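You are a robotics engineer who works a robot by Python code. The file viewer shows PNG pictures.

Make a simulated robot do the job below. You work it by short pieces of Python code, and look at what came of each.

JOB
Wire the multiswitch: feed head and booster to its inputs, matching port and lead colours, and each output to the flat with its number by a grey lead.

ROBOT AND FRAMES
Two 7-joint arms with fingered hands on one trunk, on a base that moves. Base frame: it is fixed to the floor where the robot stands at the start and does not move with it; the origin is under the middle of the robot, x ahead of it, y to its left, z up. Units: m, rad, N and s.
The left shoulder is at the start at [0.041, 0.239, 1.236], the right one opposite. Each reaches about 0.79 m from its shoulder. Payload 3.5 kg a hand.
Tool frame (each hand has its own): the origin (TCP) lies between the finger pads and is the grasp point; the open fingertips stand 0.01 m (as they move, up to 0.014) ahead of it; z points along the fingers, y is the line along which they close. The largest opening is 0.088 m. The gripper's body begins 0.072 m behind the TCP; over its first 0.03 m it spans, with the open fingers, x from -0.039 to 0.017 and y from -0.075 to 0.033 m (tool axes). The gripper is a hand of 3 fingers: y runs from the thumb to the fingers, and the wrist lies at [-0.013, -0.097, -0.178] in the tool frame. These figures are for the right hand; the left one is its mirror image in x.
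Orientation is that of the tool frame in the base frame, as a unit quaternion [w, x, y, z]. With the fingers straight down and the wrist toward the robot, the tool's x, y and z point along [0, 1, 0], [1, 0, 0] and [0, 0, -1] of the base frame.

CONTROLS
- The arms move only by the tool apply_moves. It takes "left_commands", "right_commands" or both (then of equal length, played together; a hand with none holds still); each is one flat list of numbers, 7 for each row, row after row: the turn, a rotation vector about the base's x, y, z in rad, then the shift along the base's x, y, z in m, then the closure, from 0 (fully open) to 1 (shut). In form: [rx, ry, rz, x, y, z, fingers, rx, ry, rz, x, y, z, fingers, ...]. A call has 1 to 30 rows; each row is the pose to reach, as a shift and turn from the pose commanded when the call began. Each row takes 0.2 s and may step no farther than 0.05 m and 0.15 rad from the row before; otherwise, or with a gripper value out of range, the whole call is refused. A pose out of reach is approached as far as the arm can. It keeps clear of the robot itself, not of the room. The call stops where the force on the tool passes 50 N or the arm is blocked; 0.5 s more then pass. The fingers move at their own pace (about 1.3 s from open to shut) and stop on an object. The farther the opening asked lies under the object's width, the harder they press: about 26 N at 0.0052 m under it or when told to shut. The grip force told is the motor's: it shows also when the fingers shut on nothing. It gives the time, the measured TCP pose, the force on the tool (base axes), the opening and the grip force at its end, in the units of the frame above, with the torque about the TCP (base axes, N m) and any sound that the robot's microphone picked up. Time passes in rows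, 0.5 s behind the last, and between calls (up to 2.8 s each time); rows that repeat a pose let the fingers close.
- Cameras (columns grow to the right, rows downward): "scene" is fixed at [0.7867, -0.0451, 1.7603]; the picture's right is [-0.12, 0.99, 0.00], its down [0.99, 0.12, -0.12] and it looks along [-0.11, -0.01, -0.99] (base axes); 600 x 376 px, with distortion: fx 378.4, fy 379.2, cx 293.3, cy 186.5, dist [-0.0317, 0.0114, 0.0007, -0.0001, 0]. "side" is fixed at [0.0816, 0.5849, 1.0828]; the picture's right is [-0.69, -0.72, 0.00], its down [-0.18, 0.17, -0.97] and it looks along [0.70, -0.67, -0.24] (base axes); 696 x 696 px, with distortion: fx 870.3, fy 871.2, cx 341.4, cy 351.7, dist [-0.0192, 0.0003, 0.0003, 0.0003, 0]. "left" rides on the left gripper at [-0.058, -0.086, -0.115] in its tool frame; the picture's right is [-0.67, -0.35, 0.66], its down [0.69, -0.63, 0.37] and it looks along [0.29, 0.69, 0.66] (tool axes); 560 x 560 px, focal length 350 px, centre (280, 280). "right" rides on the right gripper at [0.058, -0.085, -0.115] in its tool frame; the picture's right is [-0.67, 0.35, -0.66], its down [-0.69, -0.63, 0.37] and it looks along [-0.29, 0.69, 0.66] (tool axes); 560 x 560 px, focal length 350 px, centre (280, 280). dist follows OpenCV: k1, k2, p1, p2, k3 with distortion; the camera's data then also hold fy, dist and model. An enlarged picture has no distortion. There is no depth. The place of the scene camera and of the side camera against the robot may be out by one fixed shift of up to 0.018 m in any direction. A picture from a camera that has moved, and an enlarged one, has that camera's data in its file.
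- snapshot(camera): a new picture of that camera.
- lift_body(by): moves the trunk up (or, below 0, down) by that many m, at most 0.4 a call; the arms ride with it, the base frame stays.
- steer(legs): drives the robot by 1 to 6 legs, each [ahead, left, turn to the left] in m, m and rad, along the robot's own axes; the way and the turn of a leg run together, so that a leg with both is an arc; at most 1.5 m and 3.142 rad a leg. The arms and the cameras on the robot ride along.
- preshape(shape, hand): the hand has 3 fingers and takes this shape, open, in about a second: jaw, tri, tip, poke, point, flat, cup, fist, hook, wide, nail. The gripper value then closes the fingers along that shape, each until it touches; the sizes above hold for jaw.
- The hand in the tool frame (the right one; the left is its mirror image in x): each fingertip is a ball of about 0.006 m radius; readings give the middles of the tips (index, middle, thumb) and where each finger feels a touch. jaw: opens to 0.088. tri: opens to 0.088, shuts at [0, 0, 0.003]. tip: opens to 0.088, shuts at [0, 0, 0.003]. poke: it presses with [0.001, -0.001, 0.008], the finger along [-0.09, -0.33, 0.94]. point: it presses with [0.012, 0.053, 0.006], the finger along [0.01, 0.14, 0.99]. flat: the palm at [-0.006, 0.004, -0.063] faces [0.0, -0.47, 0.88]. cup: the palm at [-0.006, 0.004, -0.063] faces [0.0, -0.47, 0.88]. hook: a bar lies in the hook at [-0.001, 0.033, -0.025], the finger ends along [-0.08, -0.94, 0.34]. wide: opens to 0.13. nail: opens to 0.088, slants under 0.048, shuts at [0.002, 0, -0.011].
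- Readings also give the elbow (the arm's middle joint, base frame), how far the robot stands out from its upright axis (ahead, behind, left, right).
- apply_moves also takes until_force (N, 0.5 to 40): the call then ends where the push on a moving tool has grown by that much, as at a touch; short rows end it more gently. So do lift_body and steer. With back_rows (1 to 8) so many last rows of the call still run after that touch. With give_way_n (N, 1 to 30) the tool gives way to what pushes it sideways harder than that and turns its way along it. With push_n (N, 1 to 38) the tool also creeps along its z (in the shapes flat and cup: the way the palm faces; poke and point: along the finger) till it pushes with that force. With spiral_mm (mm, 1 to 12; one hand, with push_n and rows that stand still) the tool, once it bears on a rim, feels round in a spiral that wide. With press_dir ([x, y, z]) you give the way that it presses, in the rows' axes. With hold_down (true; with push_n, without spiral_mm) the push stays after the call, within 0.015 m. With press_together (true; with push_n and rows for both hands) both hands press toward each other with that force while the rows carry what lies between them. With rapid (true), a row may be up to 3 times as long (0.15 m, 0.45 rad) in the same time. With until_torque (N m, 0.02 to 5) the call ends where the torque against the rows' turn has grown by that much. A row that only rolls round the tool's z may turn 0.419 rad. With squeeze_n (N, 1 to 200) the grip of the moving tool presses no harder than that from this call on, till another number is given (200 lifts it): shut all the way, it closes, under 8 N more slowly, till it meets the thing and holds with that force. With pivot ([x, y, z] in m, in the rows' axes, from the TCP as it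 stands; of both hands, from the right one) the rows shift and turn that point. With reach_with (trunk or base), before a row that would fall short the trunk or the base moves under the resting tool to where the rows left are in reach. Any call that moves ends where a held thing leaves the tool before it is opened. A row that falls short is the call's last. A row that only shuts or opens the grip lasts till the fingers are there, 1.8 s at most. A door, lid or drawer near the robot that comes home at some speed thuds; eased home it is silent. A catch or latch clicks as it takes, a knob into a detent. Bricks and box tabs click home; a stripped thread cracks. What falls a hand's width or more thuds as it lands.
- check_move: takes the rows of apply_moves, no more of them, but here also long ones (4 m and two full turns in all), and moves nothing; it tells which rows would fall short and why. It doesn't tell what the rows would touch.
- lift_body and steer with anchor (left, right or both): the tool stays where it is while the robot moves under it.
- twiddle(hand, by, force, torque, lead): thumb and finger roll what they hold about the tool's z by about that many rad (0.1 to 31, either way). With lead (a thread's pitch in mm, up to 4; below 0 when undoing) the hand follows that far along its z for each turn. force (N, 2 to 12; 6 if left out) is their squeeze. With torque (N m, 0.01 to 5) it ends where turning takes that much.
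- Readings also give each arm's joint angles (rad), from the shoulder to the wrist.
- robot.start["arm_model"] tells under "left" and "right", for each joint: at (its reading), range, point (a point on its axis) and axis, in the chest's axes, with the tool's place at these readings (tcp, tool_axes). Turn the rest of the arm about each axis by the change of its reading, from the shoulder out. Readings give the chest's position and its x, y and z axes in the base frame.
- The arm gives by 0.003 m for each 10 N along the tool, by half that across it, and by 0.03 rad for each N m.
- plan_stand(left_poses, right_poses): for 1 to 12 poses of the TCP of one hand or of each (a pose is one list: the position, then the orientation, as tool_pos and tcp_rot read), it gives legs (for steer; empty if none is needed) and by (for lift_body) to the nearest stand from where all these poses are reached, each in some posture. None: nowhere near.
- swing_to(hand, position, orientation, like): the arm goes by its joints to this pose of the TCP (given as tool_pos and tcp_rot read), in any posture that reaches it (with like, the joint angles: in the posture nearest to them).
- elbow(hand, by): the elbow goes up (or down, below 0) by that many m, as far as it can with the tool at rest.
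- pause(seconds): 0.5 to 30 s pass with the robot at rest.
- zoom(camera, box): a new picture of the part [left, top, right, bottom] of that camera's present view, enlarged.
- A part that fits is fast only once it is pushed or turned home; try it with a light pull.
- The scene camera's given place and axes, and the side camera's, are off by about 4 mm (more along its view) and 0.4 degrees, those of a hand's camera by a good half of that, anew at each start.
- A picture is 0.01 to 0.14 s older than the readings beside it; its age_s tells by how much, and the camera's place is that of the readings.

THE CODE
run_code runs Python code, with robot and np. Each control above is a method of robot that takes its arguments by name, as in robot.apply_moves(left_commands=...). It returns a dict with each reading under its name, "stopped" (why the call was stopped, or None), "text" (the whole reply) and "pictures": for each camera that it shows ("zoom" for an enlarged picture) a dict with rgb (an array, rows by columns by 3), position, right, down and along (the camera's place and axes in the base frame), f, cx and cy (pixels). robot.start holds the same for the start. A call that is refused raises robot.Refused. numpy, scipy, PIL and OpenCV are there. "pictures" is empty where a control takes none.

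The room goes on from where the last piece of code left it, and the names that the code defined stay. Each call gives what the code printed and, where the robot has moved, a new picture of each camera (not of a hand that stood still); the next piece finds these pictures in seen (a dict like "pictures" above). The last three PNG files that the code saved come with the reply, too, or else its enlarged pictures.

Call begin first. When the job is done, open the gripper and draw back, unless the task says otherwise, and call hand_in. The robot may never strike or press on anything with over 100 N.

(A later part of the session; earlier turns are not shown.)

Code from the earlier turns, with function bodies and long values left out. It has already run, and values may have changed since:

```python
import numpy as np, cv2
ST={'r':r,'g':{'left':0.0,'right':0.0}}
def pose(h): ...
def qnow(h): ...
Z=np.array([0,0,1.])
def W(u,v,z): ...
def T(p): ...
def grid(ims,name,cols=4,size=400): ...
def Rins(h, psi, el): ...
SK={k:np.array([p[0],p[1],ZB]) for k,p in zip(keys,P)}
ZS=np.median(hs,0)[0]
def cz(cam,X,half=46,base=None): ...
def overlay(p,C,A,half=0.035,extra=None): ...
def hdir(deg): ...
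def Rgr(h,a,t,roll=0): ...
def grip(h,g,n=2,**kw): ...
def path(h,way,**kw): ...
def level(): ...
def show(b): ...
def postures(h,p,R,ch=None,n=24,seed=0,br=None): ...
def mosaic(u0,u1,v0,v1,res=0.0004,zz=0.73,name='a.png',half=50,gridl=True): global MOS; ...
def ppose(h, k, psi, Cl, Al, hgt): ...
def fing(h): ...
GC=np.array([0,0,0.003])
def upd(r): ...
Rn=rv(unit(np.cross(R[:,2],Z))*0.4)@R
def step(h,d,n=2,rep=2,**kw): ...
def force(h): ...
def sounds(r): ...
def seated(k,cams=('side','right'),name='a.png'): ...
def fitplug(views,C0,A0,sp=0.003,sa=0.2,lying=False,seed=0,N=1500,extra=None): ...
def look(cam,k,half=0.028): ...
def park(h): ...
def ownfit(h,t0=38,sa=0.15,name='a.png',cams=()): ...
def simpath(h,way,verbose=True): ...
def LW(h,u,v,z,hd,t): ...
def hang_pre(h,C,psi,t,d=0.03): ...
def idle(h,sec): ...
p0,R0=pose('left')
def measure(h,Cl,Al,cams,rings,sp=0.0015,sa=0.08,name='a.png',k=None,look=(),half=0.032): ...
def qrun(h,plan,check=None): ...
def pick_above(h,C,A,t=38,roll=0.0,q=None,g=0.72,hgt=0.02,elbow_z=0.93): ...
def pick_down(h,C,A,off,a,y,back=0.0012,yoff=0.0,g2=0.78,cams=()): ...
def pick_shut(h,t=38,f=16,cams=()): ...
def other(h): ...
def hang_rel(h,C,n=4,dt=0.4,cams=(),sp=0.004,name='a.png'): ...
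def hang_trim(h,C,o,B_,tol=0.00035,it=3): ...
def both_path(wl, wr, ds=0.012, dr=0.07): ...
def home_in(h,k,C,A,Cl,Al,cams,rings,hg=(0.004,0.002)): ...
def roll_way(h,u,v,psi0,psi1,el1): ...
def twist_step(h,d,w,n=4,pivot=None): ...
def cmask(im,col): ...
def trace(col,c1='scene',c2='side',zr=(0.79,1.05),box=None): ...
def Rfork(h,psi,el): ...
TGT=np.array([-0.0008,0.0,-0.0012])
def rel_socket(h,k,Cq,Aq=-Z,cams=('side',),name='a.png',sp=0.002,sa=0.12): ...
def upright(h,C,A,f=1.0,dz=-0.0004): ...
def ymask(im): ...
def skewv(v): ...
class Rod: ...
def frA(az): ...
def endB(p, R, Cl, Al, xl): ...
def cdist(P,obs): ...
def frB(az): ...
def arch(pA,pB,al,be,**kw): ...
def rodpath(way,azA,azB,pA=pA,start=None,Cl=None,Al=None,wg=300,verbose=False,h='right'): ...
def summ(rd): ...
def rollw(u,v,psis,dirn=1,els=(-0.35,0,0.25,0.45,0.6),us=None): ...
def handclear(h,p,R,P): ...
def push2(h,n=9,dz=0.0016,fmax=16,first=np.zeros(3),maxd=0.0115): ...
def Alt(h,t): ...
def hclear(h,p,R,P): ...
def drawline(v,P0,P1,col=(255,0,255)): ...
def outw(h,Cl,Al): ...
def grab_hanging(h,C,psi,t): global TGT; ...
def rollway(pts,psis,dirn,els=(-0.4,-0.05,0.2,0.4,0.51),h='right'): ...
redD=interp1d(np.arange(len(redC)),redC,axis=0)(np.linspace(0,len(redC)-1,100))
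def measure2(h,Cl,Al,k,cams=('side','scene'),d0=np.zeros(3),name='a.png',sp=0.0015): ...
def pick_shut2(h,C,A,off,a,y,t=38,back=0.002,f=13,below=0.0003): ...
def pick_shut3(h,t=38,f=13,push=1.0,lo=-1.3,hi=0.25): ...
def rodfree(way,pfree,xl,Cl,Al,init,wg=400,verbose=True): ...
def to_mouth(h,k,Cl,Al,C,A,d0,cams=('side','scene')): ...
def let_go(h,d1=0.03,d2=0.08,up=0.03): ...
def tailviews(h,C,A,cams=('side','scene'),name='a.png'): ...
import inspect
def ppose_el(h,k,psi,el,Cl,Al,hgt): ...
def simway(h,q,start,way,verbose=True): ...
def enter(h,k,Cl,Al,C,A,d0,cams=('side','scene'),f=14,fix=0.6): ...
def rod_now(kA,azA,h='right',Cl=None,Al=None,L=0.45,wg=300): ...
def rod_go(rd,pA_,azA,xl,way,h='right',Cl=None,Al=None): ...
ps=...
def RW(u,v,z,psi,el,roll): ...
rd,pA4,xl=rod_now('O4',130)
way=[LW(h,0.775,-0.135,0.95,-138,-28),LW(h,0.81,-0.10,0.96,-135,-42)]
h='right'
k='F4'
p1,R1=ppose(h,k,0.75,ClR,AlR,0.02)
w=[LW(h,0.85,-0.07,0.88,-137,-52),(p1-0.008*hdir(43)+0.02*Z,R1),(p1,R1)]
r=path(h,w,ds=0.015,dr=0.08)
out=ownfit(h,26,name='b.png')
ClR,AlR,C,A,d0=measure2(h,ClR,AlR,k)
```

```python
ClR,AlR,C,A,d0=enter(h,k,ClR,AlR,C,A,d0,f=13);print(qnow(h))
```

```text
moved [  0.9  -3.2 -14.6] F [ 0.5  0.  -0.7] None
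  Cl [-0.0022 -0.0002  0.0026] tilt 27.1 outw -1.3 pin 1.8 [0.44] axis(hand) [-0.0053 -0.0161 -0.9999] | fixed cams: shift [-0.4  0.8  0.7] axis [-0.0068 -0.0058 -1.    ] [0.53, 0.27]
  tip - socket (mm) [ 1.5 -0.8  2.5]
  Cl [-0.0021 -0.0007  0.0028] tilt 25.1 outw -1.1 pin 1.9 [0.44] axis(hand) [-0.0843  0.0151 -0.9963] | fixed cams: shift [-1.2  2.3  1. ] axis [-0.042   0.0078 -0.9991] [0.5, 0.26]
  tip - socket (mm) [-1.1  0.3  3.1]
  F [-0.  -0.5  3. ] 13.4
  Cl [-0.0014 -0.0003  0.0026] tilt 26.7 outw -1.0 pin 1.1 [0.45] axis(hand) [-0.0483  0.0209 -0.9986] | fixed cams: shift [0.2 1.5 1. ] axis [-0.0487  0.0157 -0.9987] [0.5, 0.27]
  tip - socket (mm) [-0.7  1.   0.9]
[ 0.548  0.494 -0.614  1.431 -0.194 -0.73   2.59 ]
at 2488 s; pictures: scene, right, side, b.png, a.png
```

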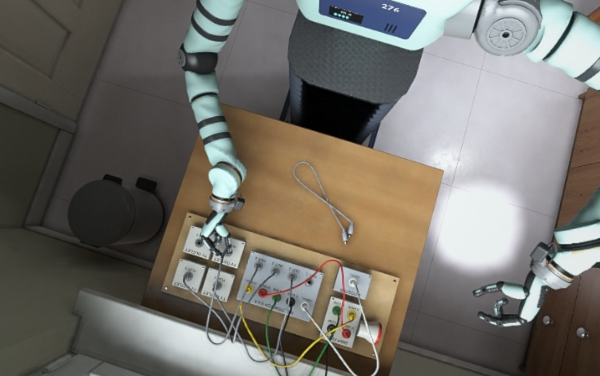

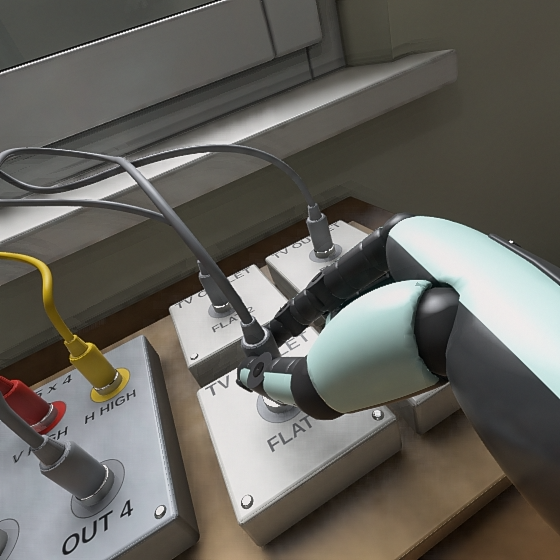

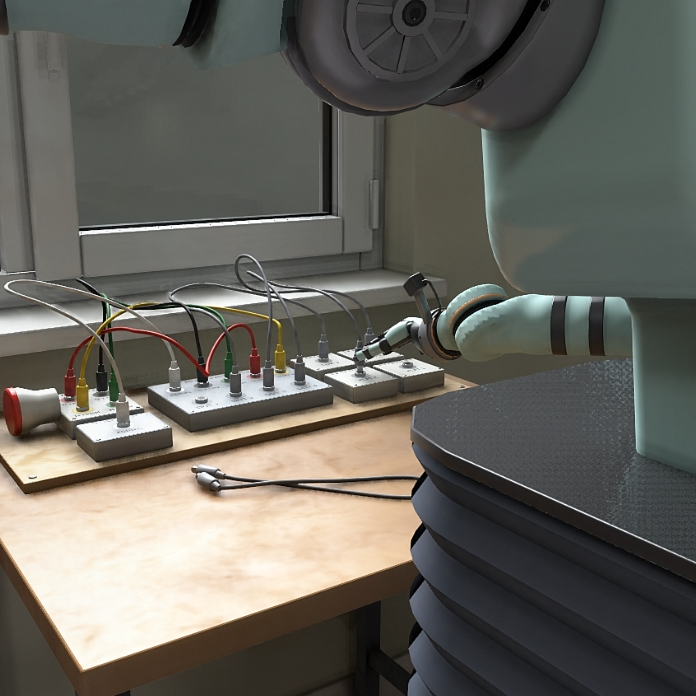

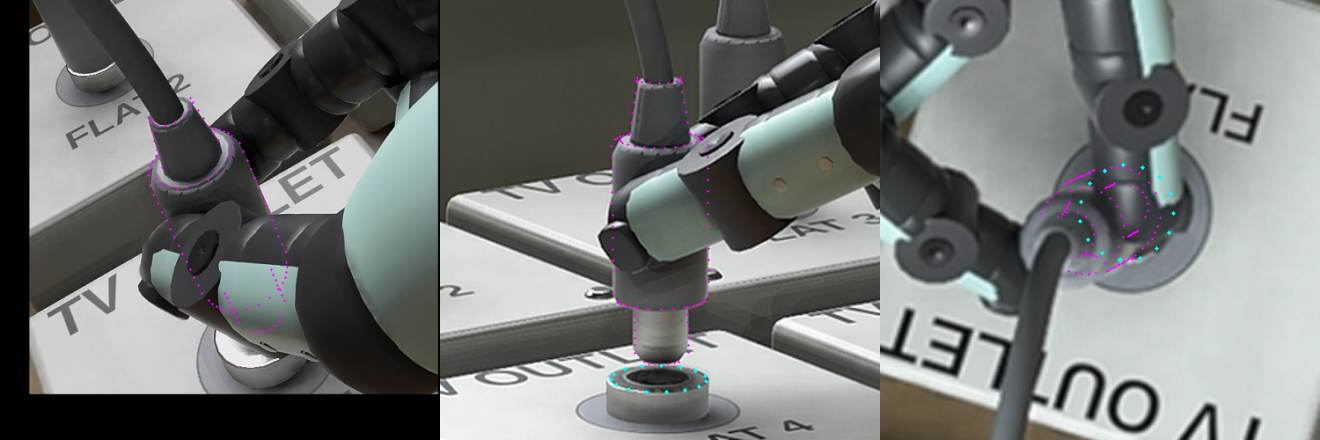

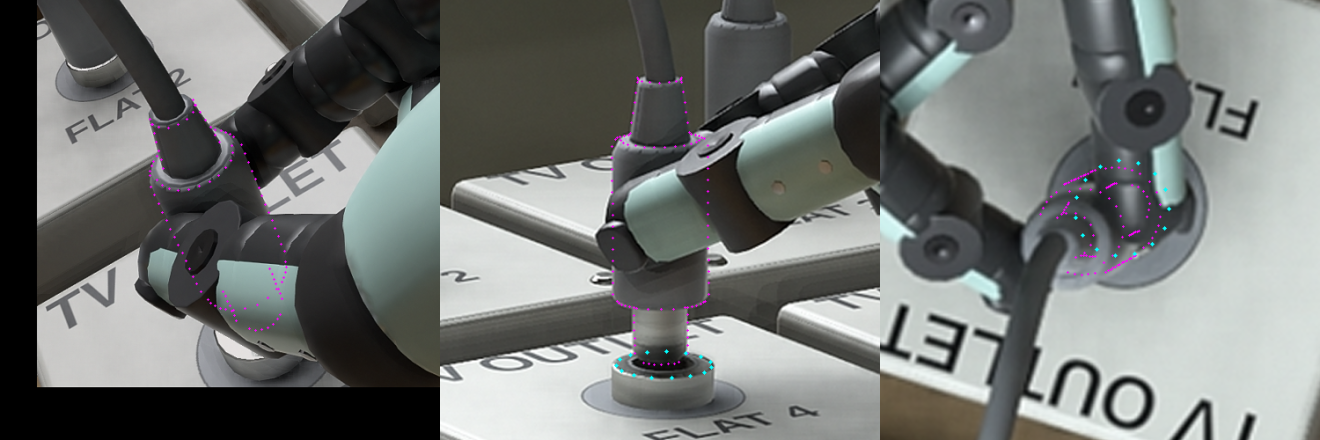

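```python
h='right';k='F4'
step(h,0.002*Z);print(force(h));upd(robot.pause(seconds=0.5))
vs=[cz('scene',C,40),cz('side',C,58),cz(h,pose(h)[0],90)]
C1,A1,s=fitplug(vs[:2],C+W(0.0015,-0.001,0.001),A,sp=0.0015,sa=0.04,N=3000);print(T(C1+0.021*A1-np.r_[SK[k][:2],ZS])*1000,T(A1),s)
ring=np.r_[SK[k][:2],ZS]+0.007*np.array([[np.cos(a_),np.sin(a_),0] for a_ in np.linspace(0,6.28,24)])
grid([overlay(v,C1,A1,0.032,ring) for v in vs],'a.png',3,620)
```

```text
[ 0.0023  0.3766 -0.12  ]
[1.9074 1.2977 1.1648] [-0.0284  0.0472 -0.9985] [0.34, 0.52]
at 2489 s; pictures: scene, side, a.png
```

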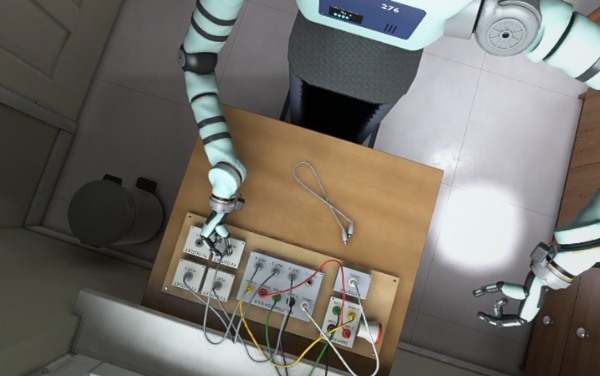

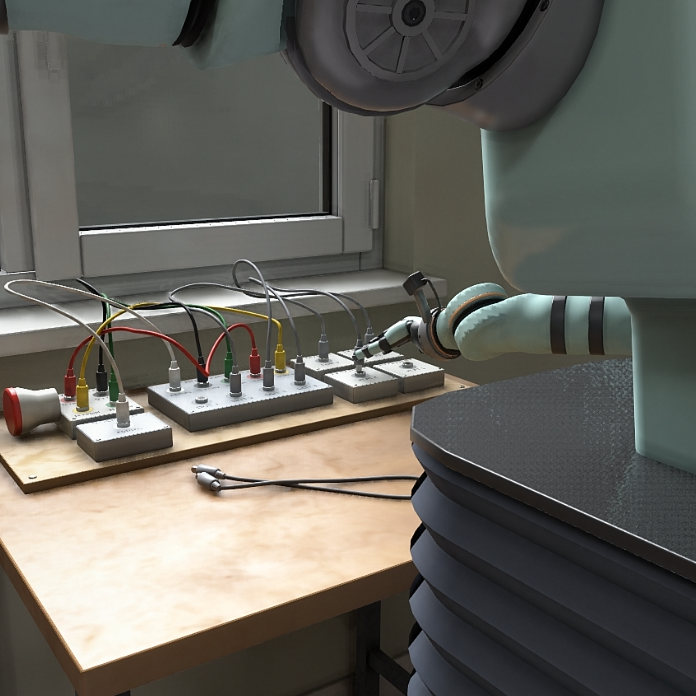

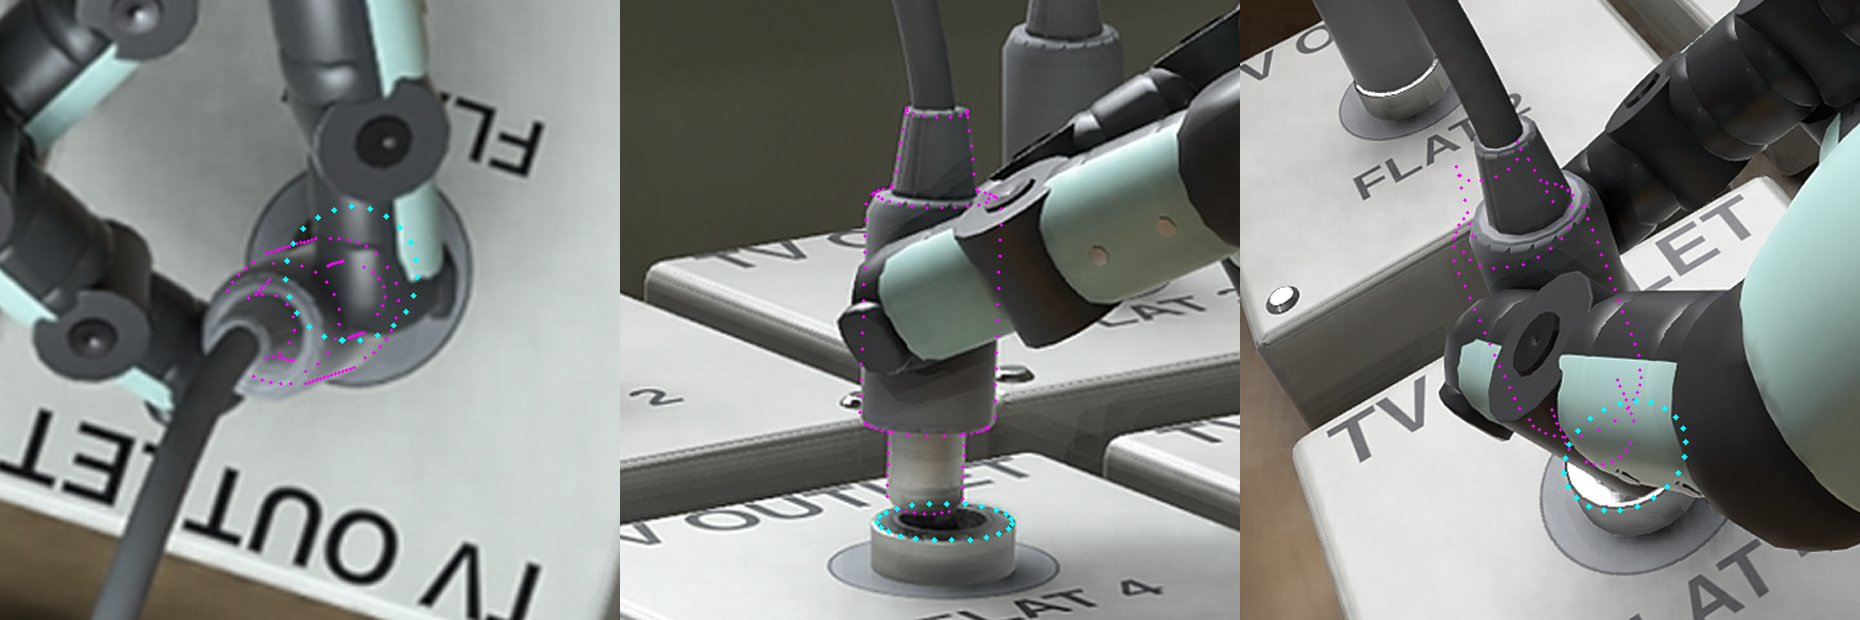

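```python
h='right';k='F4'
step(h,W(-0.0024,-0.0003,0));upd(robot.pause(seconds=0.5));print(force(h))
def peek(h,k,C,A,name='a.png'):
    vs=[cz('scene',C,40),cz('side',C,58),cz(h,pose(h)[0],90)]
    C1,A1,s=fitplug(vs[:2],C,A,sp=0.0012,sa=0.03,N=3000);print(np.round(T(C1+0.021*A1-np.r_[SK[k][:2],ZS])*1000,1),T(A1),s)
    ring=np.r_[SK[k][:2],ZS]+0.007*np.array([[np.cos(a_),np.sin(a_),0] for a_ in np.linspace(0,6.28,24)])
    grid([overlay(v,C1,A1,0.032,ring) for v in vs],name,3,620);return C1,A1
C1,A1=peek(h,k,C1+W(-0.0016,-0.0013,0),A1)
```

```text
[-0.2743  0.4988  0.26  ]
[-0.2  0.2  0.4] [-0.0627  0.0708 -0.9955] [0.39, 0.48]
at 2491 s; pictures: scene, side, a.png
```

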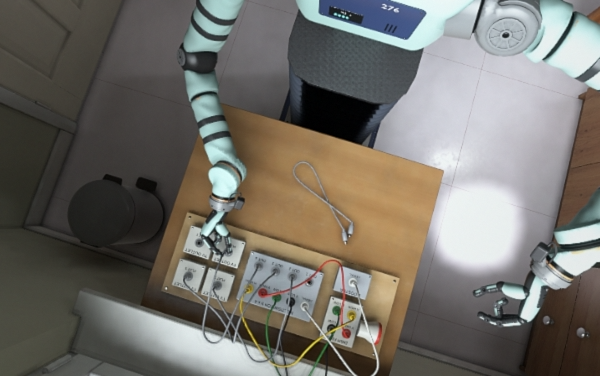

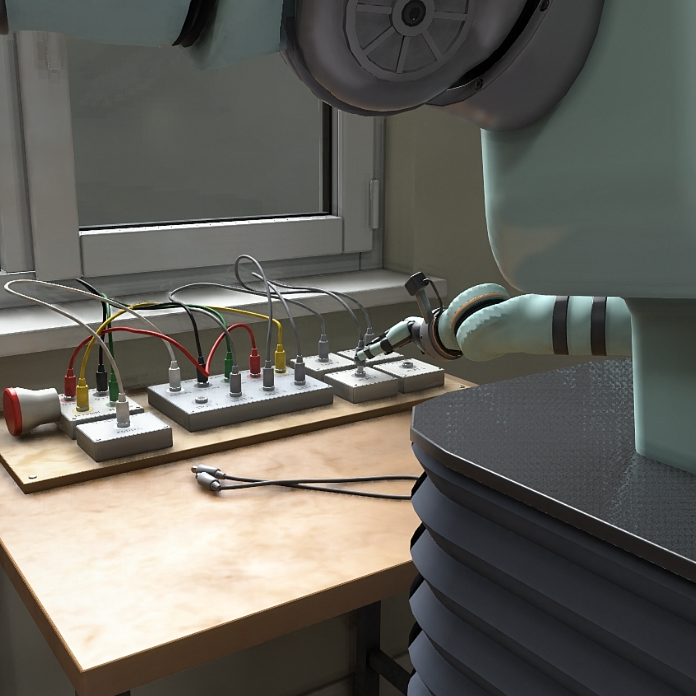

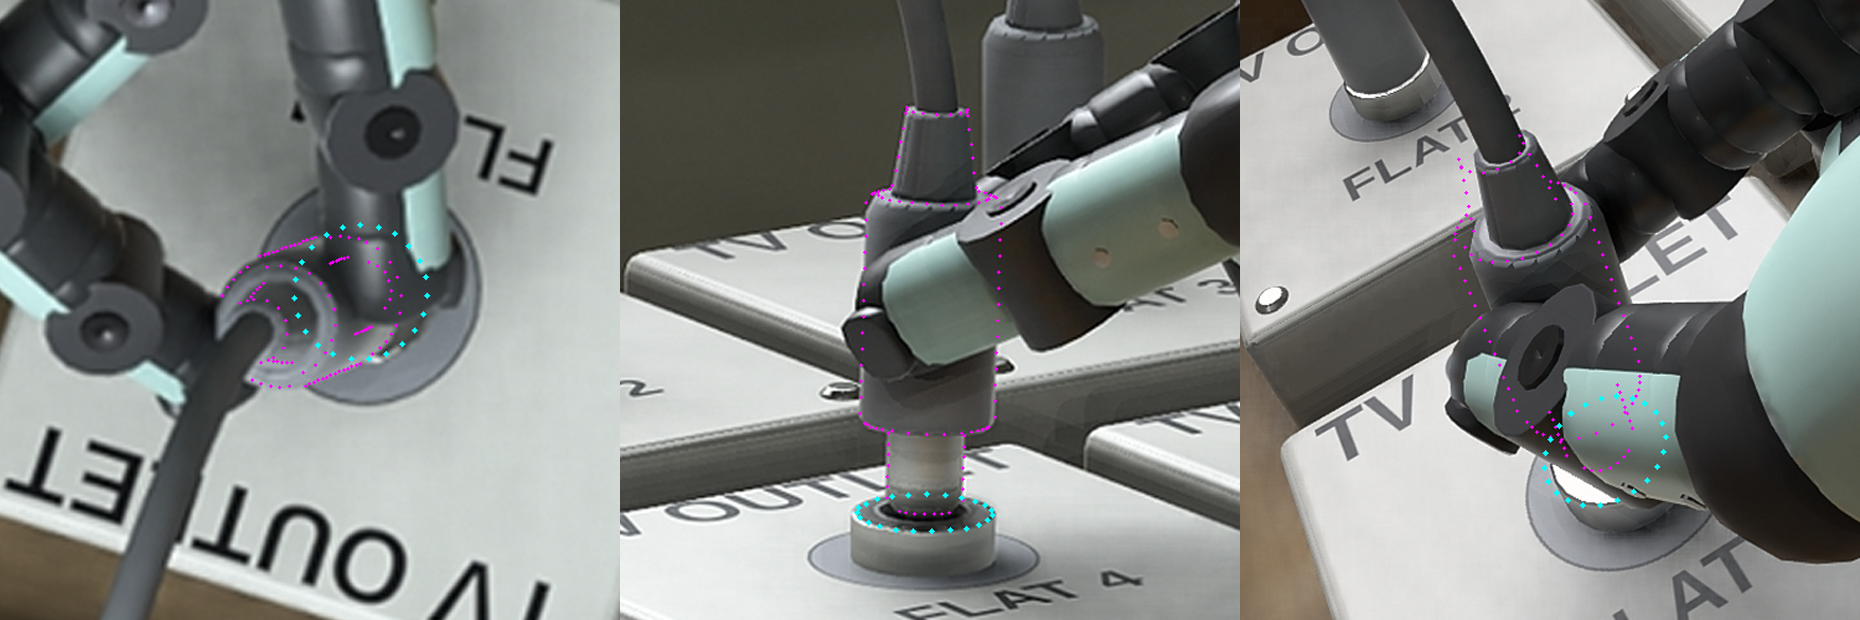

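```python
h='right';k='F4'
step(h,W(-0.0004,0.0004,-0.0015));print(force(h))
step(h,W(-0.0003,0.0003,-0.0015));print(force(h))
C1,A1=peek(h,k,C1+W(-0.0007,0.0007,-0.002),A1)
```

```text
[-0.2172 -0.0906  1.91  ]
[ 0.2963 -0.2304  3.24  ]
[-2.6  2.1 -2.2] [-0.0502  0.0608 -0.9969] [0.29, 0.44]
at 2493 s; pictures: scene, right, side, a.png
```

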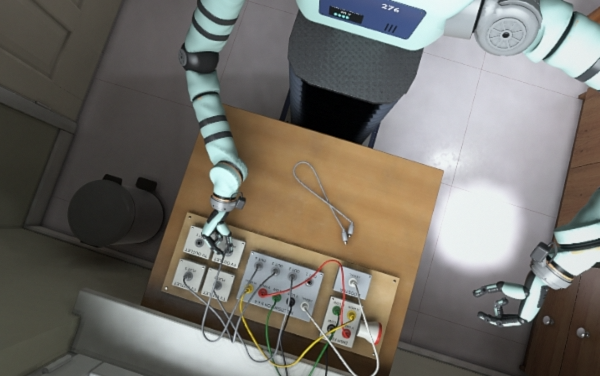

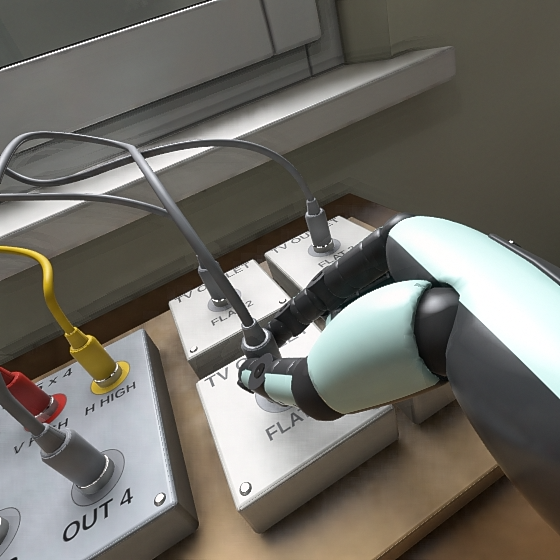

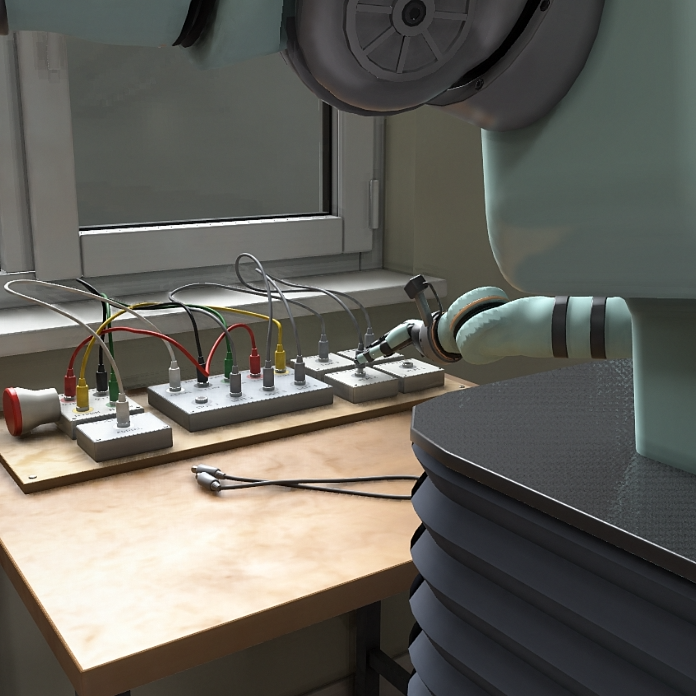

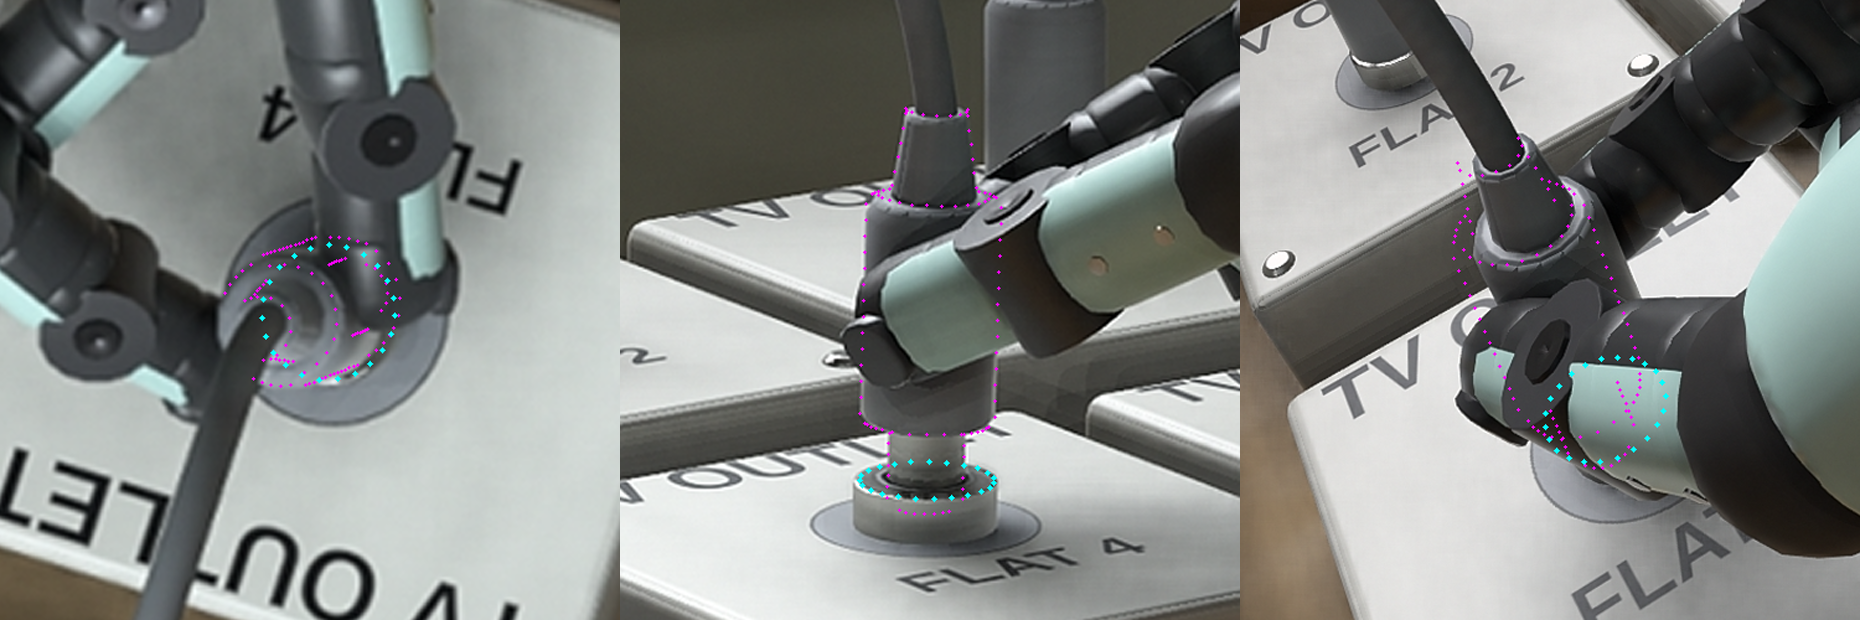

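```python
h='right';k='F4'
ok=push2(h,10);print(ok)
grid([look('side',k),look('scene',k),look('right',k)],'a.png',3,480)
```

```text
0 dz -0.3 F [0.8 0.3 4.1] w 0.0046 f 12.9 [] 
  1 dz -0.6 F [ 1.2 -0.6  5.1] w 0.0046 f 12.9 [] 
  2 dz -2.1 F [ 0.7 -1.3  6.9] w 0.0047 f 13.4 [] 
  3 dz -4.0 F [ 0.6 -1.1  8.4] w 0.0048 f 13.5 [] 
  4 dz -4.2 F [ 0.7 -1.2 10.9] w 0.0048 f 12.9 [] 
  5 dz -8.7 F [ 0.7 -1.2  9.3] w 0.0048 f 13.1 ['heard: snap'] 
True
at 2499 s; pictures: scene, right, side, a.png
```

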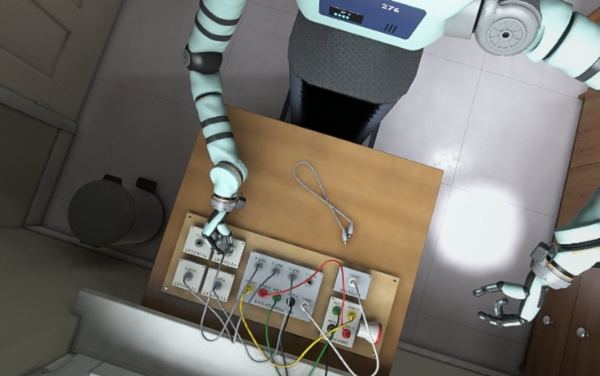

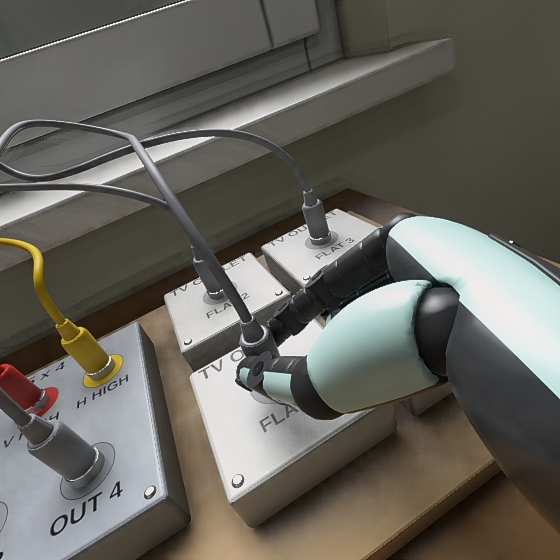

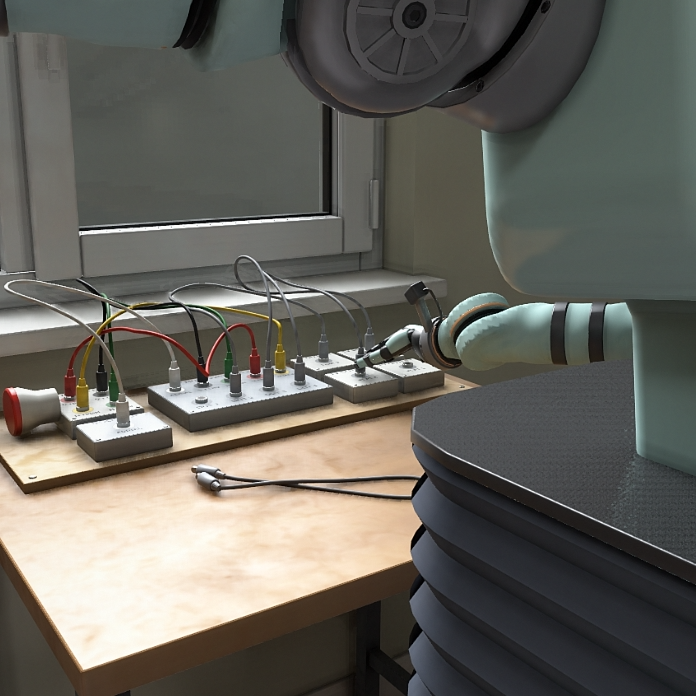

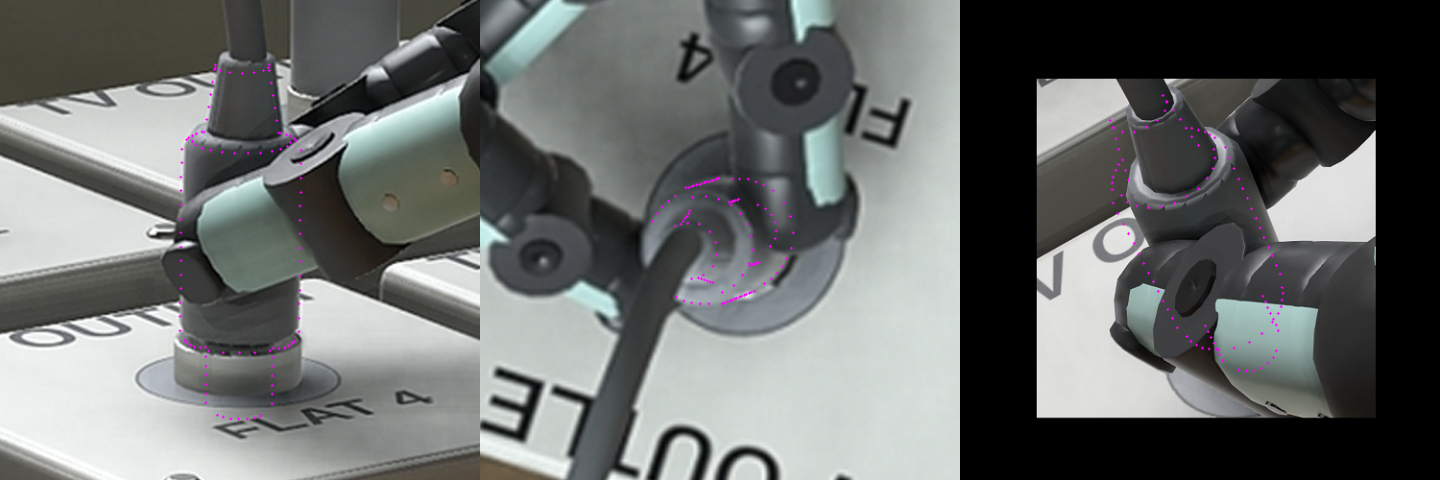

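```python
h='right';k='F4'
for i in range(2):
    r=step(h,-0.0011*Z+0.0002*hdir(20));print(force(h),sounds(r))
let_go(h,0.03,0.07,0.05)
seated(k,('side','scene','right'))
w=[LW(h,0.76,-0.10,0.90,-115,-10)]
simpath(h,w);r=path(h,w);print(r['stopped'])
mosaic(0.66,1.12,-0.20,0.42,res=0.0005,name='b.png')
```

```text
[-0.2966 -0.2678  8.68  ] []
[ 1.2758 -0.3053  9.37  ] []
  t 2503.3 w 0.0262 f 0.0 tips [[0.0, 0.017, 0.003], [0.0004, -0.0195, 0.0022]] touch None F [0.31, 0.2, 0.59]
  back [-0.1  0.1  0.5] None
F4 offset from seated (mm) [ 0.  -0.3 -0.6] [ 0.0328  0.0111 -0.9994] [0.53, 0.37, 0.42]
   [ 0.76 -0.1   0.9 ] [ 0.84  0.96 -0.72  2.06  1.18 -1.9   2.13] err 0.0 clear 0.143 elbow [ 0.5  -0.34  1.03]
None
at 2511 s; pictures: scene, right, side, a.png, b.png
```

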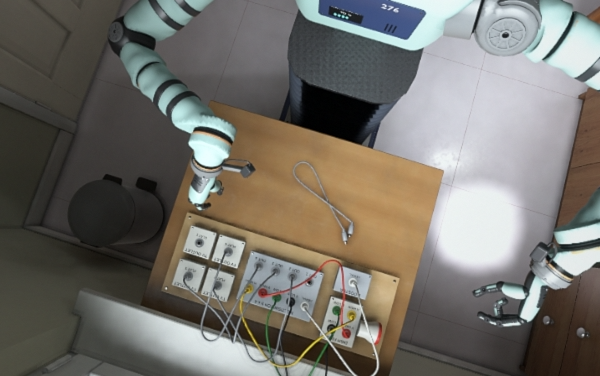

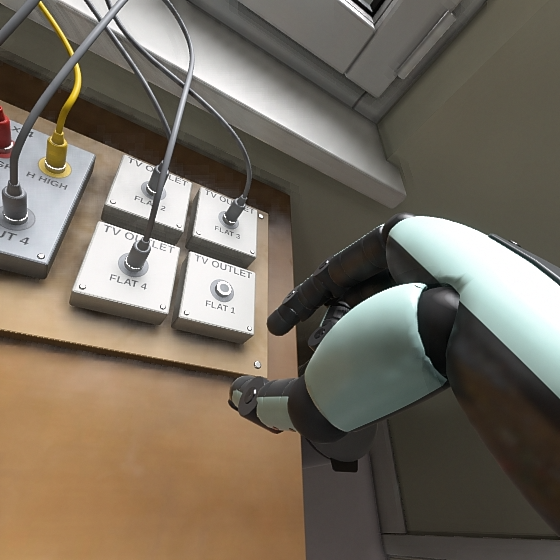

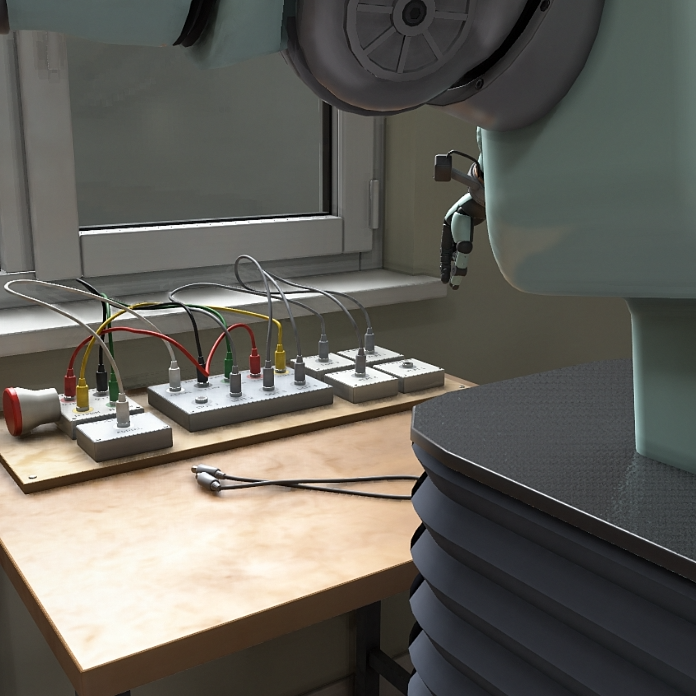

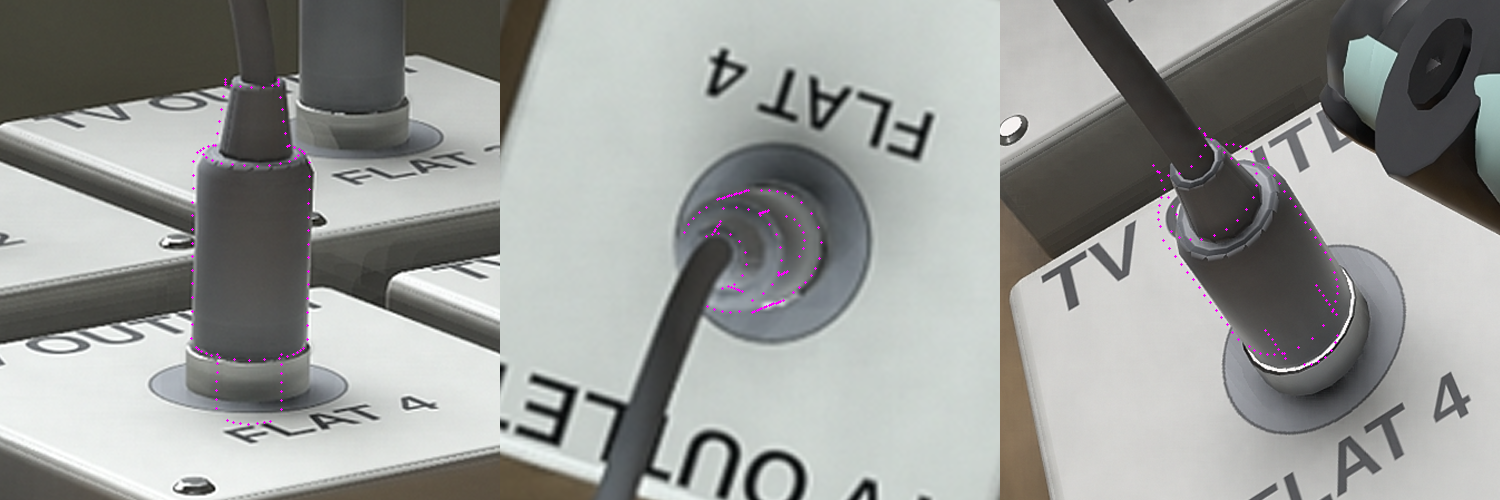

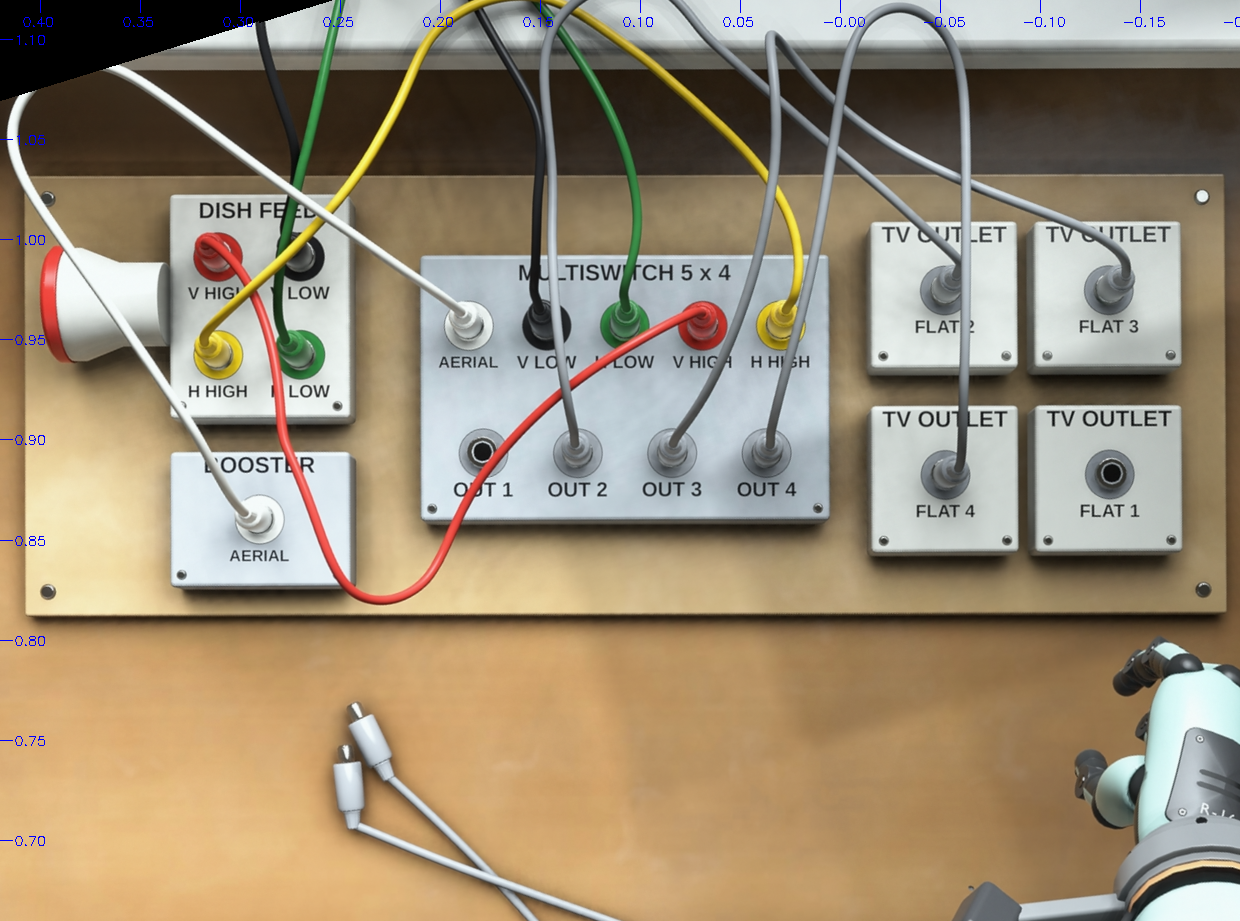

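```python
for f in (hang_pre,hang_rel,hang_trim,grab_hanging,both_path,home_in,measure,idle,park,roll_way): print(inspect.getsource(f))
print(qnow('left'),T(pose('left')[0]),ST['g'],level())
h='right'
Rn=Rgr(h,hdir(28),np.radians(22));il=np.array([0,0.030,0.003])
pi0=W(0.718,0.2275,0.7285);p0=pi0-Rn@il
ps=postures(h,p0+0.03*Z,Rn,n=40)
for b_ in ps[:8]: print(show(b_))
```

```text
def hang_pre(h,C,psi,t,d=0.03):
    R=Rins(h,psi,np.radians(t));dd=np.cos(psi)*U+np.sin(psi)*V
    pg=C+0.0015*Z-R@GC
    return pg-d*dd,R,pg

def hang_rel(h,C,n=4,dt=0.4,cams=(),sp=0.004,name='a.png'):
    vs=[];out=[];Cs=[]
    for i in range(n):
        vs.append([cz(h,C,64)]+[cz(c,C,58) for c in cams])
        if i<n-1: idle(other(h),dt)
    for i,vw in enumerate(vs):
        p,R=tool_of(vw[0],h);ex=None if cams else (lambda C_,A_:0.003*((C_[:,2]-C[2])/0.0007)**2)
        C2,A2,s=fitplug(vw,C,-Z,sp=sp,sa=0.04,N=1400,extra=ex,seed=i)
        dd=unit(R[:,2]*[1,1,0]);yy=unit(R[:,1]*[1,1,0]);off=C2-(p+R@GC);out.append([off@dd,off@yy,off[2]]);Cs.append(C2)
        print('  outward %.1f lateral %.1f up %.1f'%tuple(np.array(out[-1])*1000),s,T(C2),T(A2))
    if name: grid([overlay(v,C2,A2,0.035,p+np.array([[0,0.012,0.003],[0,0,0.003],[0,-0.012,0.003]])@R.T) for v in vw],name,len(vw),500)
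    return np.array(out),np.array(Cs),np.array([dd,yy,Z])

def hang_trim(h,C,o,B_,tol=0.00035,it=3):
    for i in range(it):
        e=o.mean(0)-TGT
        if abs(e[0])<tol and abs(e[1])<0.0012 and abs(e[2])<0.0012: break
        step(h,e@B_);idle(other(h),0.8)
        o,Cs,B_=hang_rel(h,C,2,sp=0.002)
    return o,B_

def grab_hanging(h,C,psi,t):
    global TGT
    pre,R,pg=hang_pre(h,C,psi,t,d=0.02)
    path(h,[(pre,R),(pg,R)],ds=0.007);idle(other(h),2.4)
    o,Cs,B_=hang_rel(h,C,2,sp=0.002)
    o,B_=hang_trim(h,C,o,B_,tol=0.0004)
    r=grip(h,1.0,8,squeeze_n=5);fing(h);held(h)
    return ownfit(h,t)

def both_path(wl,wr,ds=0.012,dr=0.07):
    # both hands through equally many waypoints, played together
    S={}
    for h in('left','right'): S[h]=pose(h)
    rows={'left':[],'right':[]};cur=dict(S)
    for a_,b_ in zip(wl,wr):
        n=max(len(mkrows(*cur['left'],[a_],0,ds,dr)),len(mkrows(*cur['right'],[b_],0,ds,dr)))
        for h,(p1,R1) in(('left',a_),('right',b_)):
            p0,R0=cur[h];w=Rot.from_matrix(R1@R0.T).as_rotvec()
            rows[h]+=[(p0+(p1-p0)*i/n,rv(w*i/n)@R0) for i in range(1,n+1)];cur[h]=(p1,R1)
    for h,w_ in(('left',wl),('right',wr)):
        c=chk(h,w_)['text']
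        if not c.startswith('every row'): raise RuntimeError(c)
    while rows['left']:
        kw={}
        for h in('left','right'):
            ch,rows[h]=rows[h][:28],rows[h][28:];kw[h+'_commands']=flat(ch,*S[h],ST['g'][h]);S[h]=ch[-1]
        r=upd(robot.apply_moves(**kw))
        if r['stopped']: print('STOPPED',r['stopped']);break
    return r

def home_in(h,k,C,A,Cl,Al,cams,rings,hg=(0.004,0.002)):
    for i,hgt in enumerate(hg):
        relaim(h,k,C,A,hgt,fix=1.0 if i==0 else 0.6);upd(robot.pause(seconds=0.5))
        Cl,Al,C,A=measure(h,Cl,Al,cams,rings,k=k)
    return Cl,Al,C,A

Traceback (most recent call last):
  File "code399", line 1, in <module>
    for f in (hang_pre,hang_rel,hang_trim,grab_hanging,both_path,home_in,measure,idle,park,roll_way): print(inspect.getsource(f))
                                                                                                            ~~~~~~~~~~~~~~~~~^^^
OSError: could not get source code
at 2511 s; pictures: none, as the robot has not moved
```

```python
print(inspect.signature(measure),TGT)
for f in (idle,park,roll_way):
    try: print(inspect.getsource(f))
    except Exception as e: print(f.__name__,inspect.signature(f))
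print(qnow('left'),T(pose('left')[0]),T(pose('left')[1][:,2]),ST['g'],level())
h='right'
Rn=Rgr(h,hdir(28),np.radians(22));il=np.array([0,0.030,0.003])
pi0=W(0.718,0.2275,0.7285);p0=pi0-Rn@il
ps=postures(h,p0+0.03*Z,Rn,n=40)
for b_ in ps[:10]: print(show(b_))
print('left at O1')
for ps_ in (-0.6,-0.9,-1.2,-1.4):
    for t in (25,40,58):
        R=Rins('left',ps_,np.radians(t));p=np.r_[SK['O1'][:2],ZS+0.012]-R@GC
        pp=postures('left',p,R,n=16,br=-1)
        print(ps_,t,hclear('left',p,R,redD),show(pp[0]) if pp else None)
```

```text
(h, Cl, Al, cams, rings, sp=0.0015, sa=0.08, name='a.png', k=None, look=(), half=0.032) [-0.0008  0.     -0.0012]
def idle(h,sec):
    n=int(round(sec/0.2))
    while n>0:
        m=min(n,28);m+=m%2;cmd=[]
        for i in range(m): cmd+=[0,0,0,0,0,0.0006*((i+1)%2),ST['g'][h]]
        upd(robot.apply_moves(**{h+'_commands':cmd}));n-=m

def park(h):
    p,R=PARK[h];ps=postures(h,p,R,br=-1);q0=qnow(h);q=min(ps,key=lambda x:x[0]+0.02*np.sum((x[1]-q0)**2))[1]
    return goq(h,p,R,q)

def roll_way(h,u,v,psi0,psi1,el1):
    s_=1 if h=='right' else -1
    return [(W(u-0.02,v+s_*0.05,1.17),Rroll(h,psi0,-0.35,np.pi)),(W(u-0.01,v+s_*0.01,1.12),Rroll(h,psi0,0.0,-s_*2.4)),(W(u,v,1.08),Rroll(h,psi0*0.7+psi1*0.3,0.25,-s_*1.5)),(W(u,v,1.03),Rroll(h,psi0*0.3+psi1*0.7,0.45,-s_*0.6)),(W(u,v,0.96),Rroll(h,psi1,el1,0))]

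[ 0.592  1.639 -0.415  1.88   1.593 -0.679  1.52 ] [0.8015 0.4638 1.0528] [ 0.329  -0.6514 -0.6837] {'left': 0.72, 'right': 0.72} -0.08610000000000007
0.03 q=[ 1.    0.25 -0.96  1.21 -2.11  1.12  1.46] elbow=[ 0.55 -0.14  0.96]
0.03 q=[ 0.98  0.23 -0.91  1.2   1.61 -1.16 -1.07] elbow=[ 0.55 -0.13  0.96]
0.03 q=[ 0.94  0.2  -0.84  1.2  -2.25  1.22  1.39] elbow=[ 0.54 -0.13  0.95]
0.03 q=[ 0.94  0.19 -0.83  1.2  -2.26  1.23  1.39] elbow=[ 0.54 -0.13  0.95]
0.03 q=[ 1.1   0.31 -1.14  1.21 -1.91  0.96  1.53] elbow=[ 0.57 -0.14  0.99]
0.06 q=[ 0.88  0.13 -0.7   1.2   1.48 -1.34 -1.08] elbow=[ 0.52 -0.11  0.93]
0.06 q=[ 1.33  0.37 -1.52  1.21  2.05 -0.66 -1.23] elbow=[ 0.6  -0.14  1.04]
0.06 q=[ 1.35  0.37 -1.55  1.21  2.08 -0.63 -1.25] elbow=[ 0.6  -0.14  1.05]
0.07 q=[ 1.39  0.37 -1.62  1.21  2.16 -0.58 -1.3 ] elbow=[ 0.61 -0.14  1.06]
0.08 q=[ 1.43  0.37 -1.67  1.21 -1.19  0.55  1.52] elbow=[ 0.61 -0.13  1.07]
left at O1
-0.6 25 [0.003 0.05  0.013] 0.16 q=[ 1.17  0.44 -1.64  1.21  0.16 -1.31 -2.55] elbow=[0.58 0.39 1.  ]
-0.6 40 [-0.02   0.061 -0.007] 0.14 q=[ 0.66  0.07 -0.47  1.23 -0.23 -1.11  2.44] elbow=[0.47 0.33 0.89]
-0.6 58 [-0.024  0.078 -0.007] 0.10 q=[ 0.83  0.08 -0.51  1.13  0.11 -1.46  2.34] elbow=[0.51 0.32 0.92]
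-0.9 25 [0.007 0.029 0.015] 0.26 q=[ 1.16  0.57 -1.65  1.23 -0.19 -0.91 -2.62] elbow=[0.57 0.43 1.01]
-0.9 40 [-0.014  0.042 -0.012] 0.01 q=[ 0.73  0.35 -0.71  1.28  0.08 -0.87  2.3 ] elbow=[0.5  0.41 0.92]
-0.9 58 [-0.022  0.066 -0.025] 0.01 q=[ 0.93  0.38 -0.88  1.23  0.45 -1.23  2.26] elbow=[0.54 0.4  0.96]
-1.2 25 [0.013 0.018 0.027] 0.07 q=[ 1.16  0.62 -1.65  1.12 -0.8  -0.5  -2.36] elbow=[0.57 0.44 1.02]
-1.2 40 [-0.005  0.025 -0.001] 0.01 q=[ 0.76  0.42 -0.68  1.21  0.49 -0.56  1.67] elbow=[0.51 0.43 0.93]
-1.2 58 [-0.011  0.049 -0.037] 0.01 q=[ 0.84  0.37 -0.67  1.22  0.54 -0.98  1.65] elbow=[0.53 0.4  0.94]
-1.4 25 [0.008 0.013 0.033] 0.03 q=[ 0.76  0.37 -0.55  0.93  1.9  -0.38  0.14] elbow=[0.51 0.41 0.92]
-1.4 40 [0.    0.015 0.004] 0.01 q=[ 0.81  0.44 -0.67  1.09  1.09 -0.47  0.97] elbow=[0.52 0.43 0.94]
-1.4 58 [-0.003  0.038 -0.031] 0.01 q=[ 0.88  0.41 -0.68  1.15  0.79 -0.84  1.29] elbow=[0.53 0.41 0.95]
at 2511 s; pictures: none, as the robot has not moved
```

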